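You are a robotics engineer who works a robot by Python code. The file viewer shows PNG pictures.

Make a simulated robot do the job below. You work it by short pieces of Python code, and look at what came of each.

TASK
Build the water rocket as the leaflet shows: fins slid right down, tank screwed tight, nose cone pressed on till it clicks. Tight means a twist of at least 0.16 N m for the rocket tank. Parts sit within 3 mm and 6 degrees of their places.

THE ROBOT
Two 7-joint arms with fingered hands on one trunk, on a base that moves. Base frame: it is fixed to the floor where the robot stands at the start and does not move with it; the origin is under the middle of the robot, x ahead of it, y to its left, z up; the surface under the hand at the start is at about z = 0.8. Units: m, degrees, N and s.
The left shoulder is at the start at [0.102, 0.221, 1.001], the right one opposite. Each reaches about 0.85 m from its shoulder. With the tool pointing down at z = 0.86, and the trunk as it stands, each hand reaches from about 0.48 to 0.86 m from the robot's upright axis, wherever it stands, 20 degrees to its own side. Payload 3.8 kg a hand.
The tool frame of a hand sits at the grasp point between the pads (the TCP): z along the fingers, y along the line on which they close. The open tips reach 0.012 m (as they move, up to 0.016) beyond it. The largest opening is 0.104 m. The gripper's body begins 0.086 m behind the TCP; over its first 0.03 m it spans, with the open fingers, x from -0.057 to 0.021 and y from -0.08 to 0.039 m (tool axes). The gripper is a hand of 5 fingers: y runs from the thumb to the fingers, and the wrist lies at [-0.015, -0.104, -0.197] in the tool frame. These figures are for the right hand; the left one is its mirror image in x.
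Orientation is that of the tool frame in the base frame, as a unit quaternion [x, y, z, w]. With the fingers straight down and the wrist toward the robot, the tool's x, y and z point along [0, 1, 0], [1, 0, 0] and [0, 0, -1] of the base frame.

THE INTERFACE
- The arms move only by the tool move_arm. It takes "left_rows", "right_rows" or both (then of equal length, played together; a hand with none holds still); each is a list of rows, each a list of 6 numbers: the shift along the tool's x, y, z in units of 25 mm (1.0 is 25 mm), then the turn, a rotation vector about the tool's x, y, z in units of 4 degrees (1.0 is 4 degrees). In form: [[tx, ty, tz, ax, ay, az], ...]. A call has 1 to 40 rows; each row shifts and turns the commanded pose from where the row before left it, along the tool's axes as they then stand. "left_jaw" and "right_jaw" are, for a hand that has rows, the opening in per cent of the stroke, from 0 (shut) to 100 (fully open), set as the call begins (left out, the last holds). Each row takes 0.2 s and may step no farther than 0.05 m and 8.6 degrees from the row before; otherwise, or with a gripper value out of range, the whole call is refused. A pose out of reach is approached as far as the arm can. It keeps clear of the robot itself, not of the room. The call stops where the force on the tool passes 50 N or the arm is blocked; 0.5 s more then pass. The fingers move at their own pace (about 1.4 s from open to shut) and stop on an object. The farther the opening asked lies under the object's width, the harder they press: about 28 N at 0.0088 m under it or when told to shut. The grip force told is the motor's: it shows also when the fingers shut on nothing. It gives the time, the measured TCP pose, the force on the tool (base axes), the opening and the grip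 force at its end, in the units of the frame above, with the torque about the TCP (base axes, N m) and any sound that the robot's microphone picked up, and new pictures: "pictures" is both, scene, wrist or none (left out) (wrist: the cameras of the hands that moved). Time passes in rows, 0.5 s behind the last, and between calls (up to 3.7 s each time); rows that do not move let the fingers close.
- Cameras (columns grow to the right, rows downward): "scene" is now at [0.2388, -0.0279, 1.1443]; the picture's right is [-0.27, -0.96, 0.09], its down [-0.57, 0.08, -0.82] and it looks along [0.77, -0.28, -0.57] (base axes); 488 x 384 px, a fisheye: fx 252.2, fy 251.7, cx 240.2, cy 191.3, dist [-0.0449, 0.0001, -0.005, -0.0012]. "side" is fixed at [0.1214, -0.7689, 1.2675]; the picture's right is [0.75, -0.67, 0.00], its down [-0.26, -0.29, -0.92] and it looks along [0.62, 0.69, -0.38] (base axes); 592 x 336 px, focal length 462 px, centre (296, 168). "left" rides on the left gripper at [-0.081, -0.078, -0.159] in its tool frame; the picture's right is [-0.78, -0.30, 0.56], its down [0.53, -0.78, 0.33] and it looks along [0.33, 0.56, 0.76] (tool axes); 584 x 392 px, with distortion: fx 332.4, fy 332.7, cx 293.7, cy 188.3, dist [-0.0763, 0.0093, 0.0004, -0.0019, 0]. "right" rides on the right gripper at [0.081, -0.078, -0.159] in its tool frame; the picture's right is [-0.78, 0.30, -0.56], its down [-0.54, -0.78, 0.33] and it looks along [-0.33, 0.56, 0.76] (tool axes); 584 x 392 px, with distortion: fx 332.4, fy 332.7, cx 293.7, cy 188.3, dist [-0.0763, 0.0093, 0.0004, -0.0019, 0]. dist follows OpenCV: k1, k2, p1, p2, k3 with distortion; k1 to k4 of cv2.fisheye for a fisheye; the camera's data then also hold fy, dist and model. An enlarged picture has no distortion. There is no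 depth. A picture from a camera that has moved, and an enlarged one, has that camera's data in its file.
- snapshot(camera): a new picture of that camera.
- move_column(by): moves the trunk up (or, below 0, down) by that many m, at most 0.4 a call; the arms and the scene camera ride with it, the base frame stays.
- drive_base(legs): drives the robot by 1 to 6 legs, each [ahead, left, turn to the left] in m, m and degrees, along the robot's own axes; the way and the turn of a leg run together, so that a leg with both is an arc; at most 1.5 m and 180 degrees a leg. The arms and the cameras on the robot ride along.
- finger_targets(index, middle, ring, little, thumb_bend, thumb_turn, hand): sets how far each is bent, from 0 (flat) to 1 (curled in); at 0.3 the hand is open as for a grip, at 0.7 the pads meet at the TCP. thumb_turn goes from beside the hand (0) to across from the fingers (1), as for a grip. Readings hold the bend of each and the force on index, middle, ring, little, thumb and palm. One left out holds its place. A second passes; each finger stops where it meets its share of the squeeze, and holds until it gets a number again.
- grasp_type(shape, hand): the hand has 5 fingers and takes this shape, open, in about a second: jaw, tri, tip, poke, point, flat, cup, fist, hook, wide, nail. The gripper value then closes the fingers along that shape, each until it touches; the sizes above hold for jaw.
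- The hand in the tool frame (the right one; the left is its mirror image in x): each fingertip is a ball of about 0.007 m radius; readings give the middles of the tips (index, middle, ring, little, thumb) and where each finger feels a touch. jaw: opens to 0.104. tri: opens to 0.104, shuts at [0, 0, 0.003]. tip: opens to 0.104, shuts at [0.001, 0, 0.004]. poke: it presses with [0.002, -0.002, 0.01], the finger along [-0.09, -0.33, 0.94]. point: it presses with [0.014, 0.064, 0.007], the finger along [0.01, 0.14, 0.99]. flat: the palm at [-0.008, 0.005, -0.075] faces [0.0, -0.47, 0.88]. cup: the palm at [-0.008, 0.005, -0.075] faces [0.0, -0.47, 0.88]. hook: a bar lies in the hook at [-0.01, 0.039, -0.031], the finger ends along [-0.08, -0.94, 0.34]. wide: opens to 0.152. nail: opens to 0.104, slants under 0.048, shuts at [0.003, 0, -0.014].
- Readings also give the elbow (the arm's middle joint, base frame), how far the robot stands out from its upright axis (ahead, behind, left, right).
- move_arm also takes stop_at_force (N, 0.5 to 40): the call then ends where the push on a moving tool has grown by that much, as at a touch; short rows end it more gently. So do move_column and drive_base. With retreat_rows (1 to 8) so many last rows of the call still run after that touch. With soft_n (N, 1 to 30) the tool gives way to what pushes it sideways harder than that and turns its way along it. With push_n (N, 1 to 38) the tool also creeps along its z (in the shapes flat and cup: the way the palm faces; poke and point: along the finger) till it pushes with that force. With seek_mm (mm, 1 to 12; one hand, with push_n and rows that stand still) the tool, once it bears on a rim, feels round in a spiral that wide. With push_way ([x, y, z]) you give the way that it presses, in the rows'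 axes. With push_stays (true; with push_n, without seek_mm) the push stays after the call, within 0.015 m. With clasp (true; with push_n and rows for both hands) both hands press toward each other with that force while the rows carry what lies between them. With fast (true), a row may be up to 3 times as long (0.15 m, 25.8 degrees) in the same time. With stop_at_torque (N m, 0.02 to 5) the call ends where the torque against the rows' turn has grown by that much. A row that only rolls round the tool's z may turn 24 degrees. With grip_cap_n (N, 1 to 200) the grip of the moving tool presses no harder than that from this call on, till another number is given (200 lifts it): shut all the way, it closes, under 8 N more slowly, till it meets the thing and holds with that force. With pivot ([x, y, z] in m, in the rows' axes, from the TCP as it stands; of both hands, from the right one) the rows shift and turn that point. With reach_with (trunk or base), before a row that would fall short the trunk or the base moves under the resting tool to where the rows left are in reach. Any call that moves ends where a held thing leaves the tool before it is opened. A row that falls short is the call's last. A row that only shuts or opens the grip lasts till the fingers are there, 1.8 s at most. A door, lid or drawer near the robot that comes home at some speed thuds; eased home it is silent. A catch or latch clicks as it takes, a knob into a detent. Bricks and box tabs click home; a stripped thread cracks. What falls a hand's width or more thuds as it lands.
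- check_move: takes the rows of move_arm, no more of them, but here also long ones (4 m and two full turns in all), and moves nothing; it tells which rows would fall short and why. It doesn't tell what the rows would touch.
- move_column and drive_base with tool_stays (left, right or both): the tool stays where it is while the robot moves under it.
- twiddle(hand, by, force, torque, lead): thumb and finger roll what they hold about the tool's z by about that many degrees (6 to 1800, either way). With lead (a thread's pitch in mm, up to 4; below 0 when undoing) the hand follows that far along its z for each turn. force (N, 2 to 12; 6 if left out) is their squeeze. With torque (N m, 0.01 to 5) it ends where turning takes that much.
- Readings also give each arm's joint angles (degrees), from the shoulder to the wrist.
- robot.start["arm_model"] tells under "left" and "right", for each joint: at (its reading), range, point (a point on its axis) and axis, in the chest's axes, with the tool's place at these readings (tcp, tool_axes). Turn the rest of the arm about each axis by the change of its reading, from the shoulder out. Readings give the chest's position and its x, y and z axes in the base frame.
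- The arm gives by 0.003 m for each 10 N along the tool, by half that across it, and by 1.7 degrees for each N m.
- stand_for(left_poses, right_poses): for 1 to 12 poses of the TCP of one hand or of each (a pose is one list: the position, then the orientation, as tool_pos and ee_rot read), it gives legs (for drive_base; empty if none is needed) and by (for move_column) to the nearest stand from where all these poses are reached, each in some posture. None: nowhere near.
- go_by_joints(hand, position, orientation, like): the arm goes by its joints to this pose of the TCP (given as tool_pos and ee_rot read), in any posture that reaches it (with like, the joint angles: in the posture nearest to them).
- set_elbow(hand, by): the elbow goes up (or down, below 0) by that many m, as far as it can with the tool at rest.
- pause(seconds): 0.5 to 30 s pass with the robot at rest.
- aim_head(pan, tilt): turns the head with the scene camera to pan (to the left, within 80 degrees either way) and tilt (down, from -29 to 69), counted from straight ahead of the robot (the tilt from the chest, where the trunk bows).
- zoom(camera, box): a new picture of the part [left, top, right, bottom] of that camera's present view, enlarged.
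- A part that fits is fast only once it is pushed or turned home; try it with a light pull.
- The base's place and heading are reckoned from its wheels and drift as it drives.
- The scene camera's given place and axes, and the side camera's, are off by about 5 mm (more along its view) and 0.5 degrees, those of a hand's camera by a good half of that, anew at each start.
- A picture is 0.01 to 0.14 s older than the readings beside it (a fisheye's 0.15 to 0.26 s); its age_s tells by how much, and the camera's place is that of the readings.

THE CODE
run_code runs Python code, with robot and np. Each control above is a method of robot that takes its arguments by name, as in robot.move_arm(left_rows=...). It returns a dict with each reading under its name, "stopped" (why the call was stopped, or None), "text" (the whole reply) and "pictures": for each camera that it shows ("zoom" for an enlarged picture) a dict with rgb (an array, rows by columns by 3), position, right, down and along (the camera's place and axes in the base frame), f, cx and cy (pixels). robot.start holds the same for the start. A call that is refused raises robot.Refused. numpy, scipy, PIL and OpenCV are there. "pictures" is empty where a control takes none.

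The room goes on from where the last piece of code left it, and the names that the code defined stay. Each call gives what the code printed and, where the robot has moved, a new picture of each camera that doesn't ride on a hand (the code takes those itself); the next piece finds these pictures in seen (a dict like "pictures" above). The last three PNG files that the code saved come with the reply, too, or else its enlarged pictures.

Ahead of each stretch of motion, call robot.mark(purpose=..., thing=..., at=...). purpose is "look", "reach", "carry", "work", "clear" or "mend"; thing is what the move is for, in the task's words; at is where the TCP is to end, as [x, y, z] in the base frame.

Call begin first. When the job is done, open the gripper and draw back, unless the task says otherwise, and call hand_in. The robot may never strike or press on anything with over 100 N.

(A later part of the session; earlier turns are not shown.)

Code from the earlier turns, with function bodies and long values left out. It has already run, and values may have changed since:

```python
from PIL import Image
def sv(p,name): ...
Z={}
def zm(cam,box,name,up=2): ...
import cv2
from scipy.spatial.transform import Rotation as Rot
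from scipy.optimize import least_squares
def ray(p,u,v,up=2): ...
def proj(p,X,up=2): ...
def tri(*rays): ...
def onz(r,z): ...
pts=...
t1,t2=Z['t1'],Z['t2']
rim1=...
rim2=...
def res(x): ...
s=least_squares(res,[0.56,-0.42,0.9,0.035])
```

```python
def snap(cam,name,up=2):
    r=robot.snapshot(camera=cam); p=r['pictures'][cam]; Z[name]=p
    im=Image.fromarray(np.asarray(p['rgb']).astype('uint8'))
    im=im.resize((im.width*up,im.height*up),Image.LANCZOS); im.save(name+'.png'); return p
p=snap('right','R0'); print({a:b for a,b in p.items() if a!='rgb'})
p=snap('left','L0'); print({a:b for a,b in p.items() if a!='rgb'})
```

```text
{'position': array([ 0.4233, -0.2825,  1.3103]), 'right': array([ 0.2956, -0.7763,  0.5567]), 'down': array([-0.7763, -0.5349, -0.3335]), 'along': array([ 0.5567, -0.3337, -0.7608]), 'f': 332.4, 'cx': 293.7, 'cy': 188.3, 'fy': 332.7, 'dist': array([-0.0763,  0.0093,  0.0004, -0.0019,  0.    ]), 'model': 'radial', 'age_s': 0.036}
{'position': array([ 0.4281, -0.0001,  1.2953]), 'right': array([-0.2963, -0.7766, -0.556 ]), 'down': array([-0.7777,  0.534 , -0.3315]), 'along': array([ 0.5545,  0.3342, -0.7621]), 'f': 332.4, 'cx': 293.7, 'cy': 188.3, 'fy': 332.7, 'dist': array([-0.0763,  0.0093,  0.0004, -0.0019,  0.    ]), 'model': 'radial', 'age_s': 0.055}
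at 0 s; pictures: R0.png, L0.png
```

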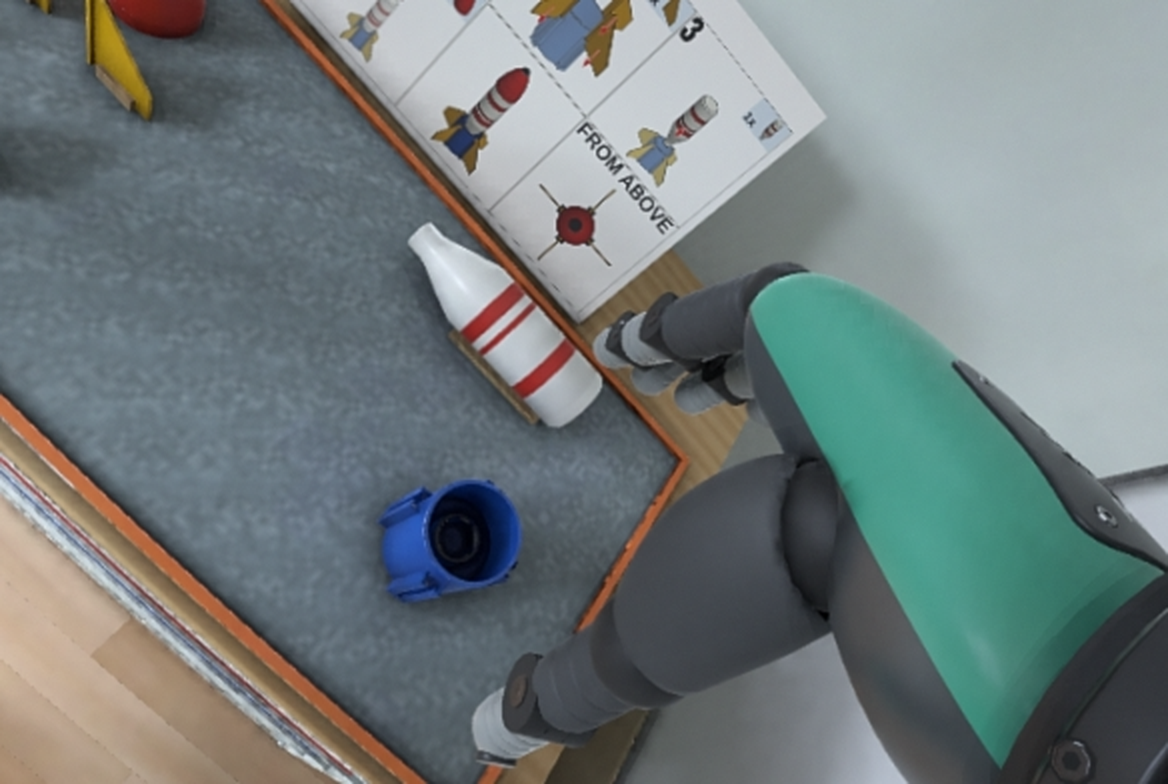

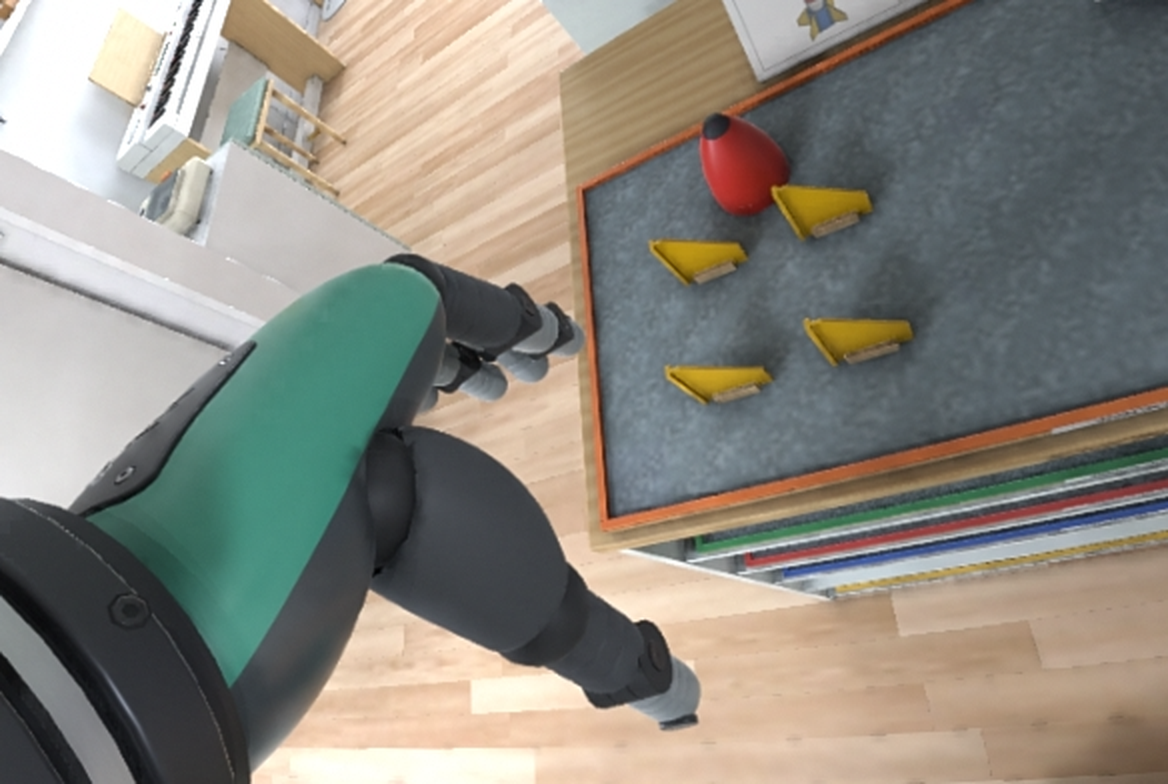

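```python
zm('right',[185,230,270,310],'t3')
zm('right',[195,100,315,220],'tank3')
zm('left',[310,45,470,215],'fins3');
```

```text
at 0 s; pictures: t3.png, tank3.png, fins3.png
```

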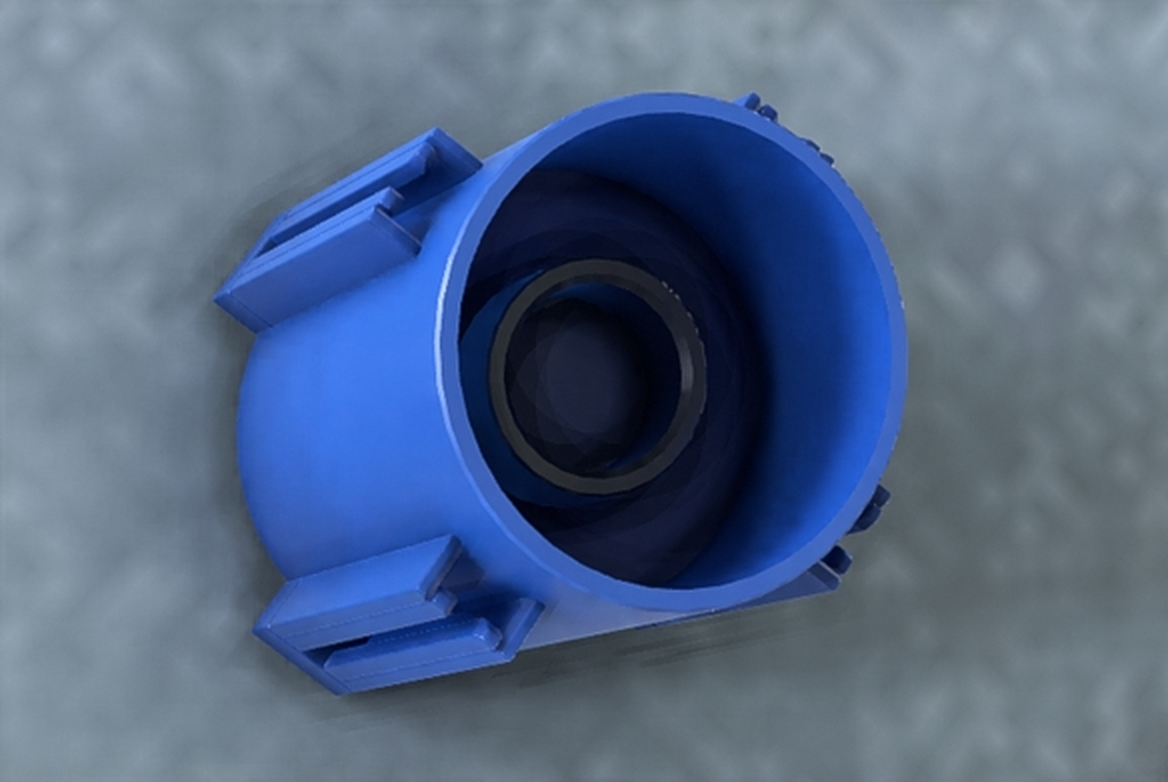

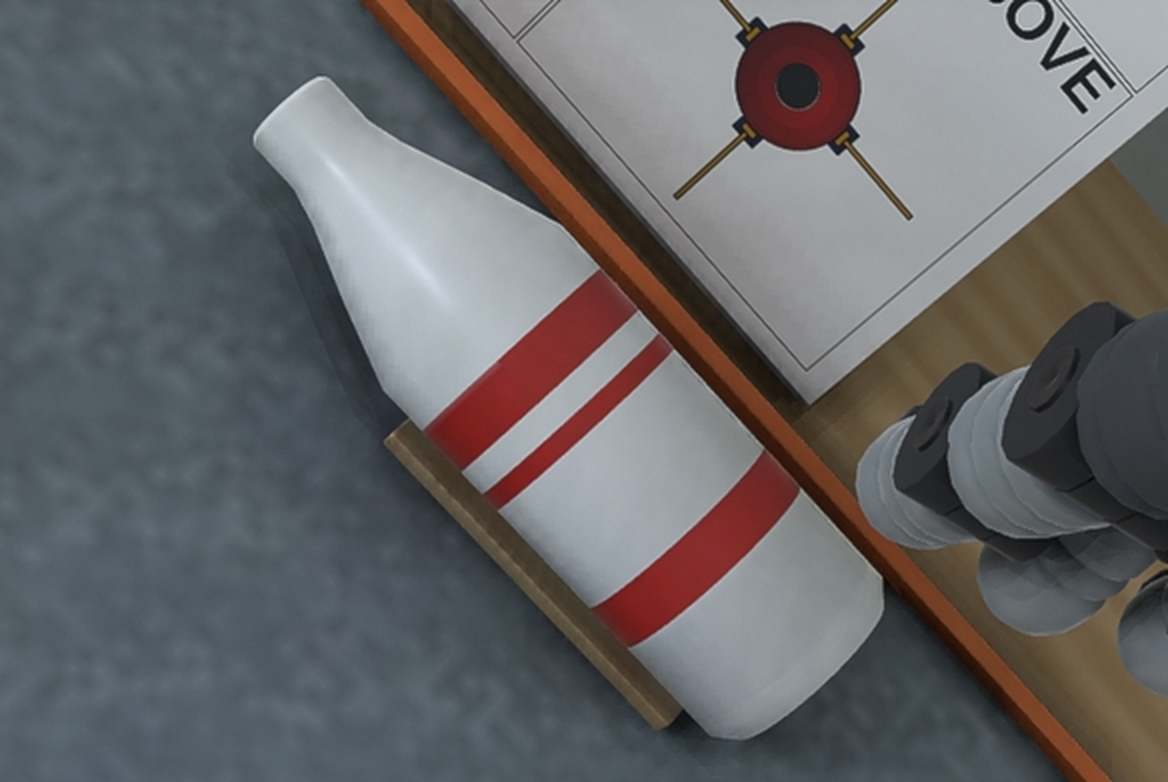

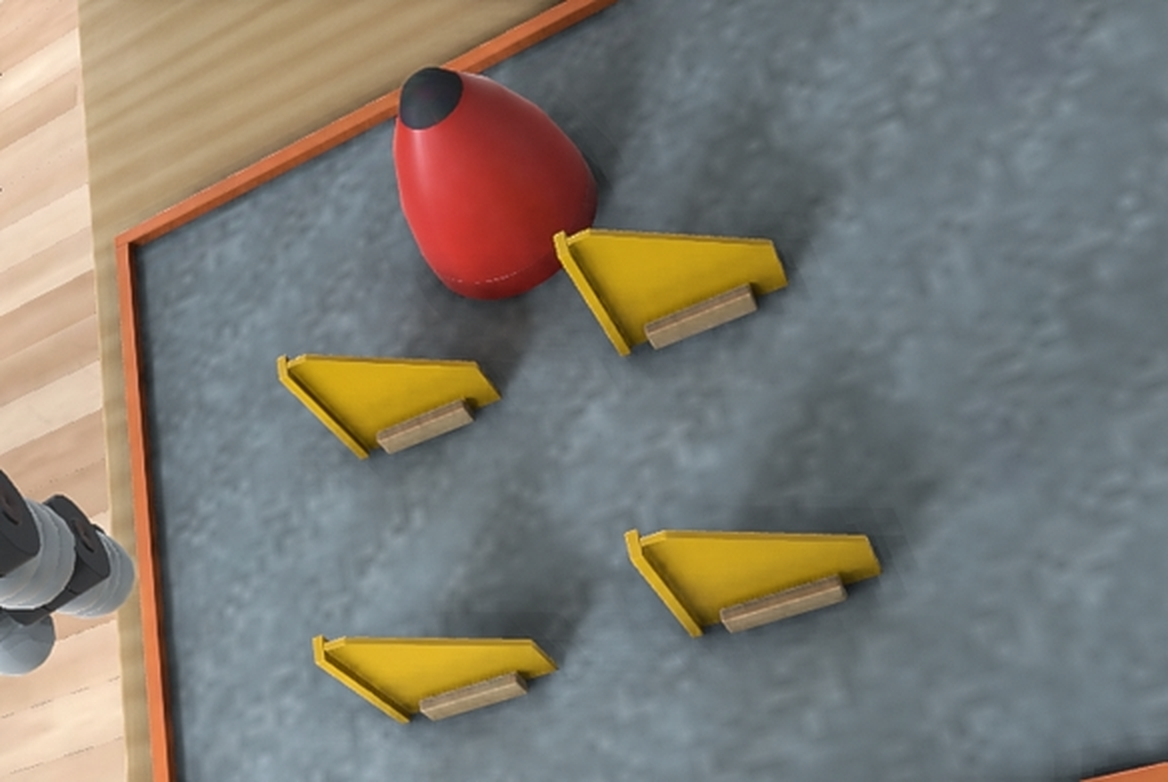

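```python
UP={'t2':3}
CAM={'fins':'scene','fB':'scene','t1':'scene','tank':'scene','tail':'scene','fins_s':'side','t2':'side','tank_s':'side','tail_s':'side','t3':'right','tank3':'right','fins3':'left'}
OBS={}
def ob(n,**kw): OBS.setdefault(n,{}).update(kw)
for k,(a,b) in pts.items():
    if k!='cone' and 'tiptop' not in k: ob(k,fins=a,fins_s=b)
for k,u in zip('ABCD',[(319,647),(632,542),(283,366),(561,241)]): ob(k+'_top',fins3=u)
for k,u,s_ in zip('ABCD',[(557,668),(881,572),(500,399),(787,286)],[(254,468),(390,631),(646,393),(811,542)]): ob(k+'_tipbot',fins3=u,fins_s=s_)
for k,a,b in zip('ABCD',[(215,767),(606,793),(388,547),(712,572)],[(403,723),(694,637),(361,460),(621,357)]): ob(k+'_rootbot',fins=a,fins3=b)
for k,a,b,c in zip('ABCD',[(391,786),(778,812),(533,565),(857,588)],[(222,456),(355,616),(613,381),(776,529)],[(527,692),(846,598),(473,420),(757,309)]): ob(k+'_blk0',fins=a,fins_s=b,fins3=c)
ob('s1b0',t1=(441,902),t2=(558,822),t3=(252,631)); ob('s2b0',t1=(546,901),t2=(638,895),t3=(340,695))
ob('s1t',t1=(638,525),t2=(580,377),t3=(425,598)); ob('s2t',t1=(739,527),t2=(657,442),t3=(513,659))
ob('s3b0',t1=(112,745),t3=(213,300)); ob('s3t',t1=(257,366),t3=(377,206)); ob('s4t',t1=(215,308),t3=(438,127))
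ob('rail1_0',tank=(358,635),tank_s=(370,360),tank3=(384,442)); ob('rail2_0',tank=(703,660),tank_s=(653,585),tank3=(660,730))
ob('trayFL',fins=(293,299),fins3=(116,239))
CAL={c:np.zeros(6) for c in ('scene','side','left','right')}
def corr(p,c):
    # c: shift (right,down,along) and rotation vector in the camera's axes
    M=np.stack([p['right'],p['down'],p['along']],1); U,_,V=np.linalg.svd(M); M=U@V
    M2=M@Rot.from_rotvec(c[3:]).as_matrix()
    q=dict(p); q['position']=p['position']+M@c[:3]; q['right'],q['down'],q['along']=M2.T
    return q
def bundle():
    names=list(OBS); cams=list(CAL)
    X0=np.array([tri(*[ray(Z[i],*u,up=UP.get(i,2)) for i,u in OBS[n].items()])[0] for n in names])
    def res(x):
        c={k:x[6*i:6*i+6] for i,k in enumerate(cams)}; zt=x[24]; X=x[25:].reshape(-1,3); out=[]
        P={i:corr(Z[i],c[CAM[i]]) for i in CAM}
        for n,Xn in zip(names,X):
            for i,u in OBS[n].items():
                out+=list((proj(P[i],Xn,UP.get(i,2))[0]-u)/2.0)
            if n.endswith('0') or n.endswith('tipbot'): out.append((Xn[2]-zt)/0.0004)
        for k in cams:
            s=(0.004,0.5) if k in('scene','side') else (0.002,0.3)
            out+=list(c[k][:3]/np.array([s[0],s[0],1.6*s[0]]))+list(c[k][3:]/np.radians(s[1]*0.8))
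        return np.array(out)
    s=least_squares(res,np.r_[np.zeros(24),0.8125,X0.ravel()],x_scale=0.001)
    for i,k in enumerate(cams): CAL[k]=s.x[6*i:6*i+6]; print(k,CAL[k][:3]*1000,np.degrees(CAL[k][3:]))
    print('table',s.x[24],'rms',np.sqrt(np.mean(s.fun**2)),np.abs(s.fun).max())
    return dict(zip(names,s.x[25:].reshape(-1,3)))
PT=bundle()
for k,v in PT.items(): print(k,v)
```

```text
scene [ 1.2019  1.7973 -1.1947] [-0.3807  0.067   0.4542]
side [2.5979 1.434  2.5942] [-0.0933 -0.0185  0.0837]
left [-0.1017  0.8582 -6.697 ] [-0.0304  0.0168 -0.1271]
right [-0.7229 -1.6633  4.0956] [-0.1839  0.1454  0.1395]
table 0.808301047324878 rms 0.40363108078229637 2.0928049452969075
A_top [0.6911 0.1176 0.88  ]
A_tipbot [0.6733 0.061  0.8083]
B_top [0.6605 0.0125 0.88  ]
B_tipbot [ 0.6421 -0.0444  0.8084]
C_top [0.806  0.0839 0.8799]
C_tipbot [0.7882 0.0272 0.8084]
D_top [ 0.7751 -0.0217  0.8801]
D_tipbot [ 0.7569 -0.0783  0.8084]
A_rootbot [0.6868 0.121  0.8093]
B_rootbot [0.6556 0.0155 0.8099]
C_rootbot [0.801  0.0871 0.8104]
D_rootbot [ 0.7703 -0.0178  0.8102]
A_blk0 [0.6714 0.0741 0.8082]
B_blk0 [ 0.6406 -0.0312  0.8083]
C_blk0 [0.7868 0.0407 0.8083]
D_blk0 [ 0.7559 -0.0652  0.8082]
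s1b0 [ 0.5289 -0.4132  0.8081]
s2b0 [ 0.526  -0.4297  0.8084]
s1t [ 0.5282 -0.414   0.878 ]
s2t [ 0.5259 -0.4291  0.8776]
s3b0 [ 0.57   -0.3846  0.8083]
s3t [ 0.572  -0.3846  0.8774]
s4t [ 0.5859 -0.3873  0.8779]
rail1_0 [ 0.7428 -0.3642  0.8082]
rail2_0 [ 0.7121 -0.4695  0.8085]
trayFL [0.9988 0.1416 0.816 ]
at 0 s; pictures: none, as the robot has not moved
```

```python
AM=robot.start['arm_model']
def fk(h,q,full=False):
    m=AM[h]; R=np.eye(3); t=np.zeros(3); P=[];A=[]
    for i in range(7):
        a=np.array(m['axis'][i]);a=a/np.linalg.norm(a);p=np.array(m['point'][i])
        P.append(R@p+t);A.append(R@a)
        Ri=Rot.from_rotvec(a*np.radians(q[i]-m['at'][i])).as_matrix()
        t=R@(p-Ri@p)+t; R=R@Ri
    T=R@np.array(m['tcp'])+t; Rt=R@np.array(m['tool_axes']).T
    return (T,Rt,np.array(P),np.array(A)) if full else (T,Rt)
def ik(h,pos,R,chest,q0,iters=150):
    cp,cR=chest; pos=cR.T@(np.array(pos)-cp); R=cR.T@R
    rg=np.array(AM[h]['range']); q=np.array(q0,float); mid=rg.mean(1); hw=(rg[:,1]-rg[:,0])/2
    for it in range(iters):
        T,Rt,P,A=fk(h,q,True)
        e=np.r_[pos-T,0.3*Rot.from_matrix(R@Rt.T).as_rotvec()]
        J=np.r_[np.cross(A,T-P).T,0.3*A.T]
        Ji=J.T@np.linalg.inv(J@J.T+1e-4*np.eye(6))
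        g=-((q-mid)/hw)**5*0.15*(it<iters-15)
        dq=np.degrees(Ji@e+(np.eye(7)-Ji@J)@g)
        dq*=min(1,12/np.abs(dq).max())
        q=np.clip(q+dq,rg[:,0],rg[:,1])
    return q,np.linalg.norm(e),np.minimum(q-rg[:,0],rg[:,1]-q).min()
RD=np.array([[0,1,0],[1,0,0],[0,0,-1.]]).T
def Rz(a): return Rot.from_euler('z',a,degrees=True).as_matrix()
def Ry(a): return Rot.from_euler('y',a,degrees=True).as_matrix()
def Rx(a): return Rot.from_euler('x',a,degrees=True).as_matrix()
def ori(yaw,tilt=0): return Rz(yaw)@RD@Ry(tilt)   # tilt>0: fingers lean toward tool +x
def quat(R): return Rot.from_matrix(R).as_quat()
TH=-16.3
def tb(n,l,z): return Rz(TH)@np.array([n,l,z])
def bt(P): return Rz(-TH)@np.array(P)
for k in ['A_top','B_top','C_top','D_top','A_tipbot','B_tipbot','C_tipbot','D_tipbot','rail1_0','rail2_0','trayFL','s1t']: print(k,bt(PT[k]))
def fish(p,u,v):
    K=np.array([[p['f'],0,p['cx']],[0,p['fy'],p['cy']],[0,0,1]])
    if p.get('model')=='fisheye': n=cv2.fisheye.undistortPoints(np.array([[[u,v]]],float),K,np.array(p['dist']))[0,0]
    else: n=cv2.undistortPoints(np.array([[[u,v]]],float),K,np.array(p['dist']))[0,0]
    d=p['along']+p['right']*n[0]+p['down']*n[1]; return p['position'],d/np.linalg.norm(d)
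S0=robot.start['pictures']['scene']
for u in [(240,255),(55,232),(425,255),(240,245),(413,246),(56,222)]: print(u,bt(onz(fish(S0,*u),0.806)))
print('foot',[bt(onz(fish(S0,*u),0.0)) for u in [(130,352),(240,370),(320,362)]])
for u in [(188,148),(310,150)]: print('leaflet',bt(onz(fish(S0,*u),0.81)))
RP=[list(tb(0.745,0.28,0.855))+list(quat(ori(TH,25))),list(tb(0.67,-0.25,0.88))+list(quat(ori(TH-39))),list(tb(0.84,-0.22,0.845))+list(quat(ori(TH,45))),
    list(tb(0.70,0,1.0))+list(quat(ori(TH+90))),list(tb(0.70,0,1.0))+list(quat(ori(TH-90)))]
LP=[list(tb(0.83,0.226,0.84))+list(quat(ori(TH))),list(tb(0.70,0,1.09))+list(quat(ori(TH-30)))]
print(robot.stand_for(left_poses=LP,right_poses=RP)['text'])
print(robot.stand_for(left_poses=LP,right_poses=RP[:3])['text'])
```

```text
A_top [0.6303 0.3068 0.88  ]
B_top [0.6305 0.1974 0.88  ]
C_top [0.7501 0.3068 0.8799]
D_top [0.75   0.1967 0.8801]
A_tipbot [0.6291 0.2475 0.8083]
B_tipbot [0.6288 0.1376 0.8084]
C_tipbot [0.7489 0.2473 0.8084]
D_tipbot [0.7485 0.1373 0.8084]
rail1_0 [ 0.8151 -0.1411  0.8082]
rail2_0 [ 0.8152 -0.2508  0.8085]
trayFL [0.9189 0.4162 0.816 ]
s1t [ 0.6231 -0.2492  0.878 ]
(240, 255) [0.5283 0.0113 0.806 ]
(55, 232) [0.5196 0.4015 0.806 ]
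(425, 255) [ 0.5232 -0.4278  0.806 ]
(240, 245) [0.5527 0.0115 0.806 ]
(413, 246) [ 0.5554 -0.4016  0.806 ]
(56, 222) [0.5489 0.4178 0.806 ]
foot [array([0.5271, 0.4417, 0.    ]), array([ 0.5121, -0.0638,  0.    ]), array([ 0.5326, -0.4418,  0.    ])]
leaflet [0.9288 0.1753 0.81  ]
leaflet [ 1.001  -0.2251  0.81  ]
legs: [[0.225, 0.0, 0.0], [0.0, 0.0, -15.0]]
by: 0.1
legs: [[0.225, 0.0, 0.0], [0.0, 0.0, -15.0]]
by: 0.0
at 0 s; pictures: scene, side
```

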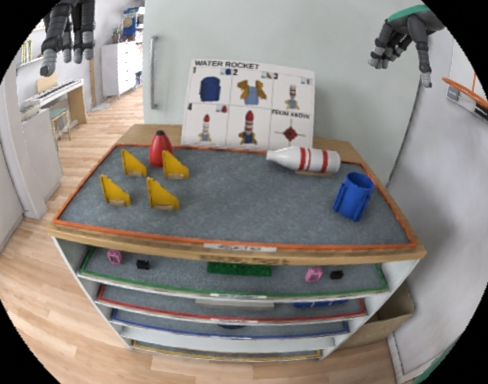

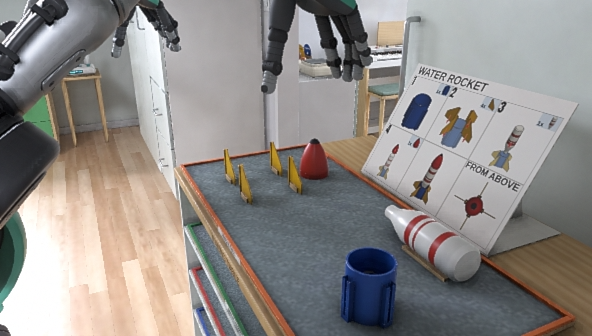

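```python
rng=np.random.default_rng(0)
def chest_at(n,l,head,dz,bow=18.94):
    R=Rz(TH+head)@Ry(bow)
    return tb(n,l,0)+Rz(TH+head)@np.array([0.2*np.sin(np.radians(bow)),0,0.824+0.2*np.cos(np.radians(bow))+dz]),R
Q0={h:np.array(AM[h]['at']) for h in AM}
def best(h,pos,R,ch):
    seeds=[Q0['right']] if h=='right' else [Q0['left']]
    out=[]
    for s in seeds:
        q,e,m=ik(h,pos,R,ch,s,80); out.append((e>0.002,-m,e,q))
    out.sort(key=lambda a:a[:2]); return out[0]
WC=(0.67,0.0)
def finpose(th,z,tilt=25,r=0.06,c=WC):
    return tb(c[0]+r*np.cos(np.radians(th)),c[1]+r*np.sin(np.radians(th)),z),ori(TH+th-270,tilt)
tests={'tail':('right',tb(0.667,-0.255,0.875),ori(TH-39)),'tail2':('right',tb(0.667,-0.255,0.875),ori(TH+51)),
'finC':('right',tb(0.75,0.285,0.85),ori(TH,25)),'finA':('right',tb(0.63,0.285,0.85),ori(TH,25)),
'f270':('right',*finpose(270,0.93)),'f180':('right',*finpose(180,0.93)),'f360':('right',*finpose(360,0.93)),'f135':('right',*finpose(135,0.93)),'f405':('right',*finpose(405,0.93,0)),
'tank':('right',tb(0.845,-0.23,0.842),ori(TH,45)),
'top+90':('right',tb(*WC,1.02),ori(TH+90)),'top0':('right',tb(*WC,1.02),ori(TH)),'top-60':('right',tb(*WC,1.02),ori(TH-60)),
'tk+90':('right',tb(*WC,1.02),ori(TH+90,-45)),'tk0':('right',tb(*WC,1.02),ori(TH,-45)),
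'cone':('left',tb(0.828,0.226,0.84),ori(TH)),'coneon':('left',tb(*WC,1.09),ori(TH-20)),'hold':('left',tb(WC[0],0.065,0.855),ori(TH,45))}
for n,dz,bow in [(0.15,0,18.94),(0.15,0.12,18.94),(0.15,0.24,18.94),(0.15,0.2,0)]:
    ch=chest_at(n,0,0,dz,bow); print('---',n,dz,bow)
    for k,(h,p,R) in tests.items():
        f,m,e,q=best(h,p,R,ch); print(f'{k:8s} err {e*1000:5.1f} margin {-m:5.1f}',np.round(q))
```

```text
--- 0.15 0 18.94
tail     err   0.0 margin  17.3 [-13. 126.  40. 127.  78. -80. 102.]
tail2    err   0.0 margin  29.9 [-14. 105.  40. 114. 117. -55. -22.]
finC     err 392.7 margin   0.0 [-64. 147.  85.  93.  56. -68. 112.]
finA     err 365.0 margin   0.0 [-61. 147.  86. 110.  54. -78. 127.]
f270     err   0.0 margin  17.9 [-22. 128.  57. 126.  86. -47.  86.]
f180     err 145.4 margin   0.0 [ -29.  147.   75.  112.  106. -106.  172.]
f360     err 151.5 margin   0.0 [-60. 147.  88.  55. 141. -90. -42.]
f135     err 301.2 margin   0.0 [-14. 147.  54.  95. 139. -94. 172.]
f405     err 198.5 margin   0.0 [-57. 147.  87.  61. 139. -93. -82.]
tank     err   0.0 margin   9.7 [-56. 122.  64.  80. 141. -32.   8.]
top+90   err  11.9 margin   0.0 [-42. 147.  87.  85. 135. -73. -35.]
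top0     err  53.2 margin   0.0 [-30. 147.  83. 104.  92. -84.  76.]
top-60   err 194.1 margin   0.0 [ -33.  147.   83.   89.  100. -115.  130.]
tk+90    err   0.0 margin  11.8 [-23. 135.  72. 122.  95. -40. -19.]
tk0      err 238.5 margin   0.0 [ -35.  147.   83.   96.   80. -115.   63.]
cone     err   0.0 margin  42.1 [100.  50. -72.  92.  60. -73.  42.]
coneon   err   0.0 margin  22.7 [137.  27. -74.  94.  89. -92.  50.]
hold     err   0.0 margin  12.3 [ 139.    8. -115.  105.   74. -103.   74.]
--- 0.15 0.12 18.94
tail     err   0.0 margin  16.3 [-32. 127.  38. 128.  60. -74. 116.]
tail2    err   0.0 margin  29.1 [-24. 107.  29. 115. 112. -37. -27.]
finC     err 419.9 margin   0.0 [-66. 147.  77.  93.  43. -62. 121.]
finA     err 398.9 margin   0.0 [-66. 147.  77. 111.  38. -77. 134.]
f270     err   0.0 margin  14.6 [-35. 130.  49. 129.  57. -40. 105.]
f180     err 155.5 margin   0.0 [ -62.  147.   82.  116.   82. -115.  172.]
f360     err 144.8 margin   0.0 [-66. 147.  80.  58. 141. -80. -50.]
f135     err 295.9 margin   0.0 [-27. 147.  53. 102. 127. -83. 172.]
f405     err 188.2 margin   0.0 [-66. 147.  84.  65. 133. -84. -87.]
tank     err  33.6 margin   0.0 [-66. 127.  60.  73. 164. -24. -19.]
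top+90   err   0.0 margin   2.8 [-48. 144.  77.  96. 131. -58. -38.]
top0     err  37.1 margin   0.0 [-43. 147.  79. 115.  77. -80.  88.]
top-60   err 183.9 margin   0.0 [ -49.  147.   83.   99.   89. -114.  141.]
tk+90    err   0.0 margin  11.1 [-32. 136.  61. 130.  61. -31.   4.]
tk0      err 239.8 margin   0.0 [ -51.  147.   80.  103.   69. -115.   75.]
cone     err   0.0 margin  52.7 [ 85.  49. -71.  91.  49. -62.  45.]
coneon   err   0.0 margin  30.4 [125.  33. -79. 110.  79. -85.  59.]
hold     err   0.0 margin  12.6 [ 121.    5. -120.  102.   60. -102.   82.]
--- 0.15 0.24 18.94
tail     err   0.0 margin  13.6 [-52. 133.  36. 119.  44. -68. 129.]
tail2    err   0.0 margin  19.3 [-47. 115.  31. 107. 118. -18. -38.]
finC     err 481.4 margin   0.0 [-66. 147.  66.  92.  30. -58. 134.]
finA     err 465.0 margin   0.0 [-66. 147.  66. 109.  25. -74. 145.]
f270     err   0.0 margin  12.1 [-54. 135.  45. 123.  27. -37. 124.]
f180     err 194.5 margin   0.0 [ -66.  147.   77.  113.   66. -115.  172.]
f360     err 194.6 margin   0.0 [-66. 147.  66.  56. 151. -69. -63.]
f135     err 296.3 margin   0.0 [-59. 147.  61.  97. 104. -92. 172.]
f405     err 221.6 margin   0.0 [-66. 147.  71.  65. 138. -72. -97.]
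tank     err 276.6 margin   0.0 [-66. 126.  70.  73. 164. -17. -36.]
top+90   err   0.0 margin   1.8 [-55. 145.  67.  99. 126. -44. -43.]
top0     err  42.7 margin   0.0 [-60. 147.  76. 117.  57. -78.  95.]
top-60   err 196.0 margin   0.0 [ -66.  147.   81.  102.   74. -113.  147.]
tk+90    err   0.0 margin   6.4 [-46. 141.  52. 130.  22. -32.  30.]
tk0      err 258.8 margin   0.0 [ -66.  147.   76.  104.   55. -115.   81.]
cone     err   0.0 margin  64.0 [ 74.  43. -72.  80.  40. -50.  47.]
coneon   err   0.0 margin  25.7 [110.  36. -83. 118.  61. -79.  64.]
hold     err   0.0 margin   9.1 [  92.    7. -113.   89.   33. -106.   76.]
--- 0.15 0.2 0
tail     err   0.9 margin   0.0 [-66. 144.  33. 107.  55. -59. 124.]
tail2    err   0.0 margin  50.0 [ 28.  53. -32.  94.  77. -61. -34.]
finC     err 540.7 margin   0.0 [-66. 147.  57.  91.  34. -46. 144.]
finA     err 503.2 margin   0.0 [-66. 147.  59. 108.  30. -61. 153.]
f270     err   1.7 margin   0.0 [-66. 144.  40. 111.  36. -26. 123.]
f180     err 223.9 margin   0.0 [ -66.  147.   66.  108.   77. -102.  172.]
f360     err 325.6 margin   0.0 [-66. 147.  54.  49. 164. -72. -70.]
f135     err 301.2 margin   0.0 [-66. 147.  55.  89. 110. -88. 172.]
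f405     err 327.9 margin   0.0 [ -66.  147.   56.   57.  158.  -73. -109.]
tank     err 415.0 margin   0.0 [-66. 125.  63.  76. 164. -15. -34.]
top+90   err  81.9 margin   0.0 [-66. 147.  60.  83. 145. -48. -58.]
top0     err  94.7 margin   0.0 [-66. 147.  67. 106.  66. -67.  90.]
top-60   err 236.8 margin   0.0 [ -66.  147.   70.   92.   83. -100.  140.]
tk+90    err   0.0 margin   0.0 [-60. 147.  48. 117.  28. -20.  31.]
tk0      err 303.4 margin   0.0 [ -66.  147.   68.   97.   64. -106.   78.]
cone     err   0.0 margin  56.1 [ 62.  33. -74.  60.  49. -47.  36.]
coneon   err   0.0 margin  39.7 [ 93.  32. -83. 104.  65. -75.  55.]
hold     err   0.0 margin  14.0 [  71.    7. -105.   78.   28. -101.   65.]
at 0 s; pictures: none, as the robot has not moved
```

```python
QN=np.array([70,40,-55,90,55,-60,30.])
def best(h,pos,R,ch,seed=None):
    q,e,m=ik(h,pos,R,ch,QN if seed is None else seed,80); return (e>0.002,-m,e,q)
for n,l,hd,dz,bow in [(0.15,0,0,0,18.94),(0.15,0,0,0.12,18.94),(0.15,0,0,0.22,18.94),(0.17,0.05,0,0.15,18.94)]:
    ch=chest_at(n,l,hd,dz,bow); print('---',n,l,hd,dz,bow)
    for k,(h,p,R) in tests.items():
        f,m,e,q=best(h,p,R,ch); print(f'{k:8s} err {e*1000:5.1f} margin {-m:5.1f}',np.round(q))
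```

```text
--- 0.15 0 0 0 18.94
tail     err   0.0 margin  12.6 [ 118.   65.  -86.  127.   63. -102.   95.]
tail2    err   0.0 margin  29.9 [ 76.  76. -41. 114. 100. -73. -16.]
finC     err   0.0 margin   7.9 [105. -15. -80.  60.  49. -67.  87.]
finA     err   0.0 margin  12.4 [104. -11. -83.  87.  45. -80. 106.]
f270     err   0.0 margin  17.9 [ 99.  53. -61. 126.  69. -78.  79.]
f180     err  37.6 margin   0.0 [ 170.   -6. -122.  104.  125.  -89.  172.]
f360     err   0.0 margin  13.9 [ 108.   10.  -64.   45.  115. -101.  -38.]
f135     err 363.9 margin   0.0 [  78.  -23.  -15.   64.  -97. -115.  105.]
f405     err   0.0 margin   9.7 [ 114.    3.  -71.   46.  119. -105.  -82.]
tank     err   0.0 margin  55.6 [ 69.  48. -32.  80.  87. -59.  25.]
top+90   err   0.0 margin  26.5 [115.  27. -62.  85. 111. -88. -25.]
top0     err   0.0 margin  20.7 [138.  27. -84. 103.  83. -94.  76.]
top-60   err   0.0 margin   3.0 [ 153.    5. -105.   80.  105. -112.  123.]
tk+90    err   0.0 margin  22.2 [110.  41. -59. 122.  75. -71. -22.]
tk0      err   0.0 margin   5.5 [ 152.   -1. -105.   85.   85. -109.   56.]
cone     err   0.0 margin  38.8 [ 94.  49. -64.  92.  57. -76.  40.]
coneon   err   0.0 margin  22.5 [137.  27. -74.  94.  89. -93.  50.]
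hold     err   0.0 margin  12.2 [ 138.    8. -115.  105.   74. -103.   74.]
--- 0.15 0 0 0.12 18.94
tail     err   0.0 margin  16.3 [ 85.  65. -74. 128.  42. -97.  97.]
tail2    err   0.0 margin  29.0 [ 59.  77. -44. 115.  93. -56. -21.]
finC     err   0.0 margin   6.8 [ 88. -16. -80.  56.  33. -60.  87.]
finA     err   0.0 margin  12.1 [ 78. -11. -81.  84.  20. -78.  98.]
f270     err   0.0 margin  14.6 [ 72.  53. -55. 129.  49. -72.  77.]
f180     err  88.9 margin   0.0 [  28.  -23.  -44.  107.  -79. -115.   94.]
f360     err   0.0 margin  21.5 [ 96.  13. -65.  50. 109. -94. -44.]
f135     err 309.7 margin   0.0 [  53.  -23.  -19.   71.  -91. -115.  124.]
f405     err   0.0 margin  18.4 [101.   7. -74.  54. 112. -97. -86.]
tank     err   0.0 margin  64.0 [ 57.  43. -30.  73.  88. -51.  13.]
top+90   err   0.0 margin  35.3 [100.  33. -63.  96. 102. -80. -27.]
top0     err   0.0 margin  25.6 [125.  29. -89. 114.  69. -89.  85.]
top-60   err   0.0 margin  10.9 [ 142.    6. -108.   92.   98. -104.  136.]
tk+90    err   0.0 margin  13.5 [ 92.  45. -64. 130.  57. -62. -20.]
tk0      err   0.0 margin  10.1 [ 142.   -3. -111.   93.   80. -105.   69.]
cone     err   0.0 margin  48.6 [ 77.  47. -59.  91.  45. -66.  41.]
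coneon   err   0.0 margin  29.7 [124.  33. -78. 110.  78. -85.  58.]
hold     err   0.0 margin  11.5 [ 120.    6. -119.  102.   59. -103.   81.]
--- 0.15 0 0 0.22 18.94
tail     err   0.0 margin  22.7 [ 59.  59. -63. 121.  25. -91.  96.]
tail2    err   0.0 margin  35.0 [ 51.  73. -50. 109.  86. -46. -26.]
finC     err   0.0 margin   1.7 [ 77. -21. -80.  42.  23. -48.  86.]
finA     err   0.0 margin  11.0 [ 62. -12. -79.  74.   5. -67.  94.]
f270     err   0.0 margin  19.1 [ 54.  50. -53. 125.  34. -63.  73.]
f180     err  11.1 margin   0.0 [  20.  -23.  -44.  103.  -68. -115.  111.]
f360     err   0.0 margin  25.7 [ 87.   9. -63.  43. 103. -89. -53.]
f135     err 221.5 margin   0.0 [  44.  -23.  -23.   67.  -69. -115.  148.]
f405     err   0.0 margin  23.5 [ 92.   5. -74.  50. 104. -92. -93.]
tank     err   0.0 margin  56.2 [ 53.  33. -27.  58.  89. -48.  -4.]
top+90   err   0.0 margin  41.6 [ 87.  34. -64.  99.  93. -73. -31.]
top0     err   0.0 margin  25.8 [107.  30. -89. 117.  52. -89.  87.]
top-60   err   0.0 margin  14.3 [ 130.    6. -111.   94.   88. -101.  143.]
tk+90    err   0.0 margin  13.6 [ 77.  47. -68. 130.  40. -55. -21.]
tk0      err   0.0 margin  11.5 [ 129.   -5. -116.   93.   71. -103.   77.]
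cone     err   0.0 margin  58.6 [ 66.  42. -58.  82.  37. -56.  40.]
coneon   err   0.0 margin  26.4 [110.  35. -80. 118.  63. -82.  62.]
hold     err   0.0 margin   0.7 [  72.   12.  -87.   92.    4. -114.   55.]
--- 0.17 0.05 0 0.15 18.94
tail     err   0.0 margin  13.5 [ 64.  74. -58. 130.  37. -90.  93.]
tail2    err   0.0 margin  30.5 [ 52.  87. -44. 114. 103. -48. -34.]
finC     err   0.0 margin  18.1 [ 78.  -5. -75.  73.  24. -64.  87.]
finA     err   0.0 margin  20.9 [ 65.  -2. -77.  97.  10. -81.  93.]
f270     err   0.0 margin   9.7 [ 59.  64. -47. 134.  49. -63.  73.]
f180     err  31.1 margin   0.0 [  18.  -23.  -43.  119.  -79. -115.   93.]
f360     err   0.0 margin  23.2 [ 91.  24. -65.  63. 111. -92. -44.]
f135     err 252.7 margin   0.0 [  40.  -23.  -23.   83.  -92. -115.  123.]
f405     err   0.0 margin  21.2 [ 97.  19. -75.  69. 112. -94. -85.]
tank     err   0.0 margin  62.0 [ 51.  44. -24.  70.  93. -53.   3.]
top+90   err   0.0 margin  36.4 [ 94.  43. -61. 106. 103. -79. -30.]
top0     err   0.0 margin  18.6 [119.  41. -87. 125.  65. -90.  84.]
top-60   err   0.0 margin  12.5 [ 141.   16. -110.  105.   95. -102.  140.]
tk+90    err   0.0 margin   5.6 [ 83.  58. -60. 138.  58. -57. -24.]
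tk0      err   0.0 margin  11.5 [ 142.    5. -114.  106.   79. -103.   76.]
cone     err   0.0 margin  47.0 [ 73.  43. -62.  94.  38. -68.  49.]
coneon   err   0.0 margin  30.4 [124.  26. -81. 111.  74. -85.  67.]
hold     err   0.0 margin   9.7 [ 114.   -4. -119.   94.   59. -105.   84.]
at 0 s; pictures: none, as the robot has not moved
```

```python
robot.mark(purpose='look',thing='work mat and floor in front of the base',at=list(robot.start['right_tool_pos']))
r=robot.aim_head(pan=-5,tilt=33); LAST=r
print(r['text'])
p=r['pictures']['scene']; Z['S1']=p
Image.fromarray(p['rgb'].astype('uint8')).resize((976,768),Image.LANCZOS).save('S1.png')
```

```text
clock: 1.2
left_tool_pos: [0.5066, 0.0813, 1.1361]
left_ee_rot: [0.707, 0.707, 0.0, 0.0]
left_wrist_force: [0.6, 0.2, -0.1]
left_wrist_torque: [-0.01, 0.0, -0.02]
left_width: 0.1037
left_grasp_force: 0.0
left_shape: jaw
left_bend: [0.3, 0.3, 0.3, 0.3, 0.3, 0.97]
left_finger forces: [0.0, 0.1, 0.1, 0.1, 0.0, 0.0]
left_fingertips: [[-0.0055, 0.0581, 0.0038], [0.0111, 0.0597, 0.0042], [0.0282, 0.0594, 0.0005], [0.0429, 0.0566, -0.0191], [0.0, -0.0586, 0.0017]]
left_joint angles: [132.1, 29.1, -58.4, 94.6, 78.9, -115.2, 59.7]
left_elbow: [0.3442, 0.341, 1.1227]
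right_tool_pos: [0.5028, -0.3639, 1.1513]
right_ee_rot: [0.707, 0.707, 0.0, 0.0]
right_wrist_force: [-0.2, 0.2, 0.2]
right_wrist_torque: [-0.02, 0.01, 0.01]
right_width: 0.1036
right_grasp_force: 0.1
right_shape: jaw
right_bend: [0.3, 0.3, 0.3, 0.3, 0.3, 0.97]
right_finger forces: [0.0, 0.0, 0.0, 0.0, 0.1, 0.0]
right_fingertips: [[0.0064, 0.0578, 0.0035], [-0.011, 0.0589, 0.0039], [-0.0279, 0.0589, -0.0003], [-0.0429, 0.0568, -0.0188], [-0.0001, -0.0589, 0.0021]]
right_joint angles: [16.2, 122.1, 38.7, 89.4, 114.3, -84.9, 18.9]
right_elbow: [0.1354, -0.4629, 1.1721]
trunk travel left (down, up): [-0.1, 0.356]
robot x, y, heading: [-0.0004, 0.0034, 0.0]
stands out: [0.582, 0.321, 0.418, 0.533]
chest position: [0.065, 0.0004, 1.0133]
chest axes: [[0.9459, 0.0, -0.3245], [0.0, 1.0, 0.0001], [0.3245, -0.0001, 0.9459]]
head pan, tilt: [-5.0, 33.0]
at 1 s; pictures: scene, side, S1.png
```

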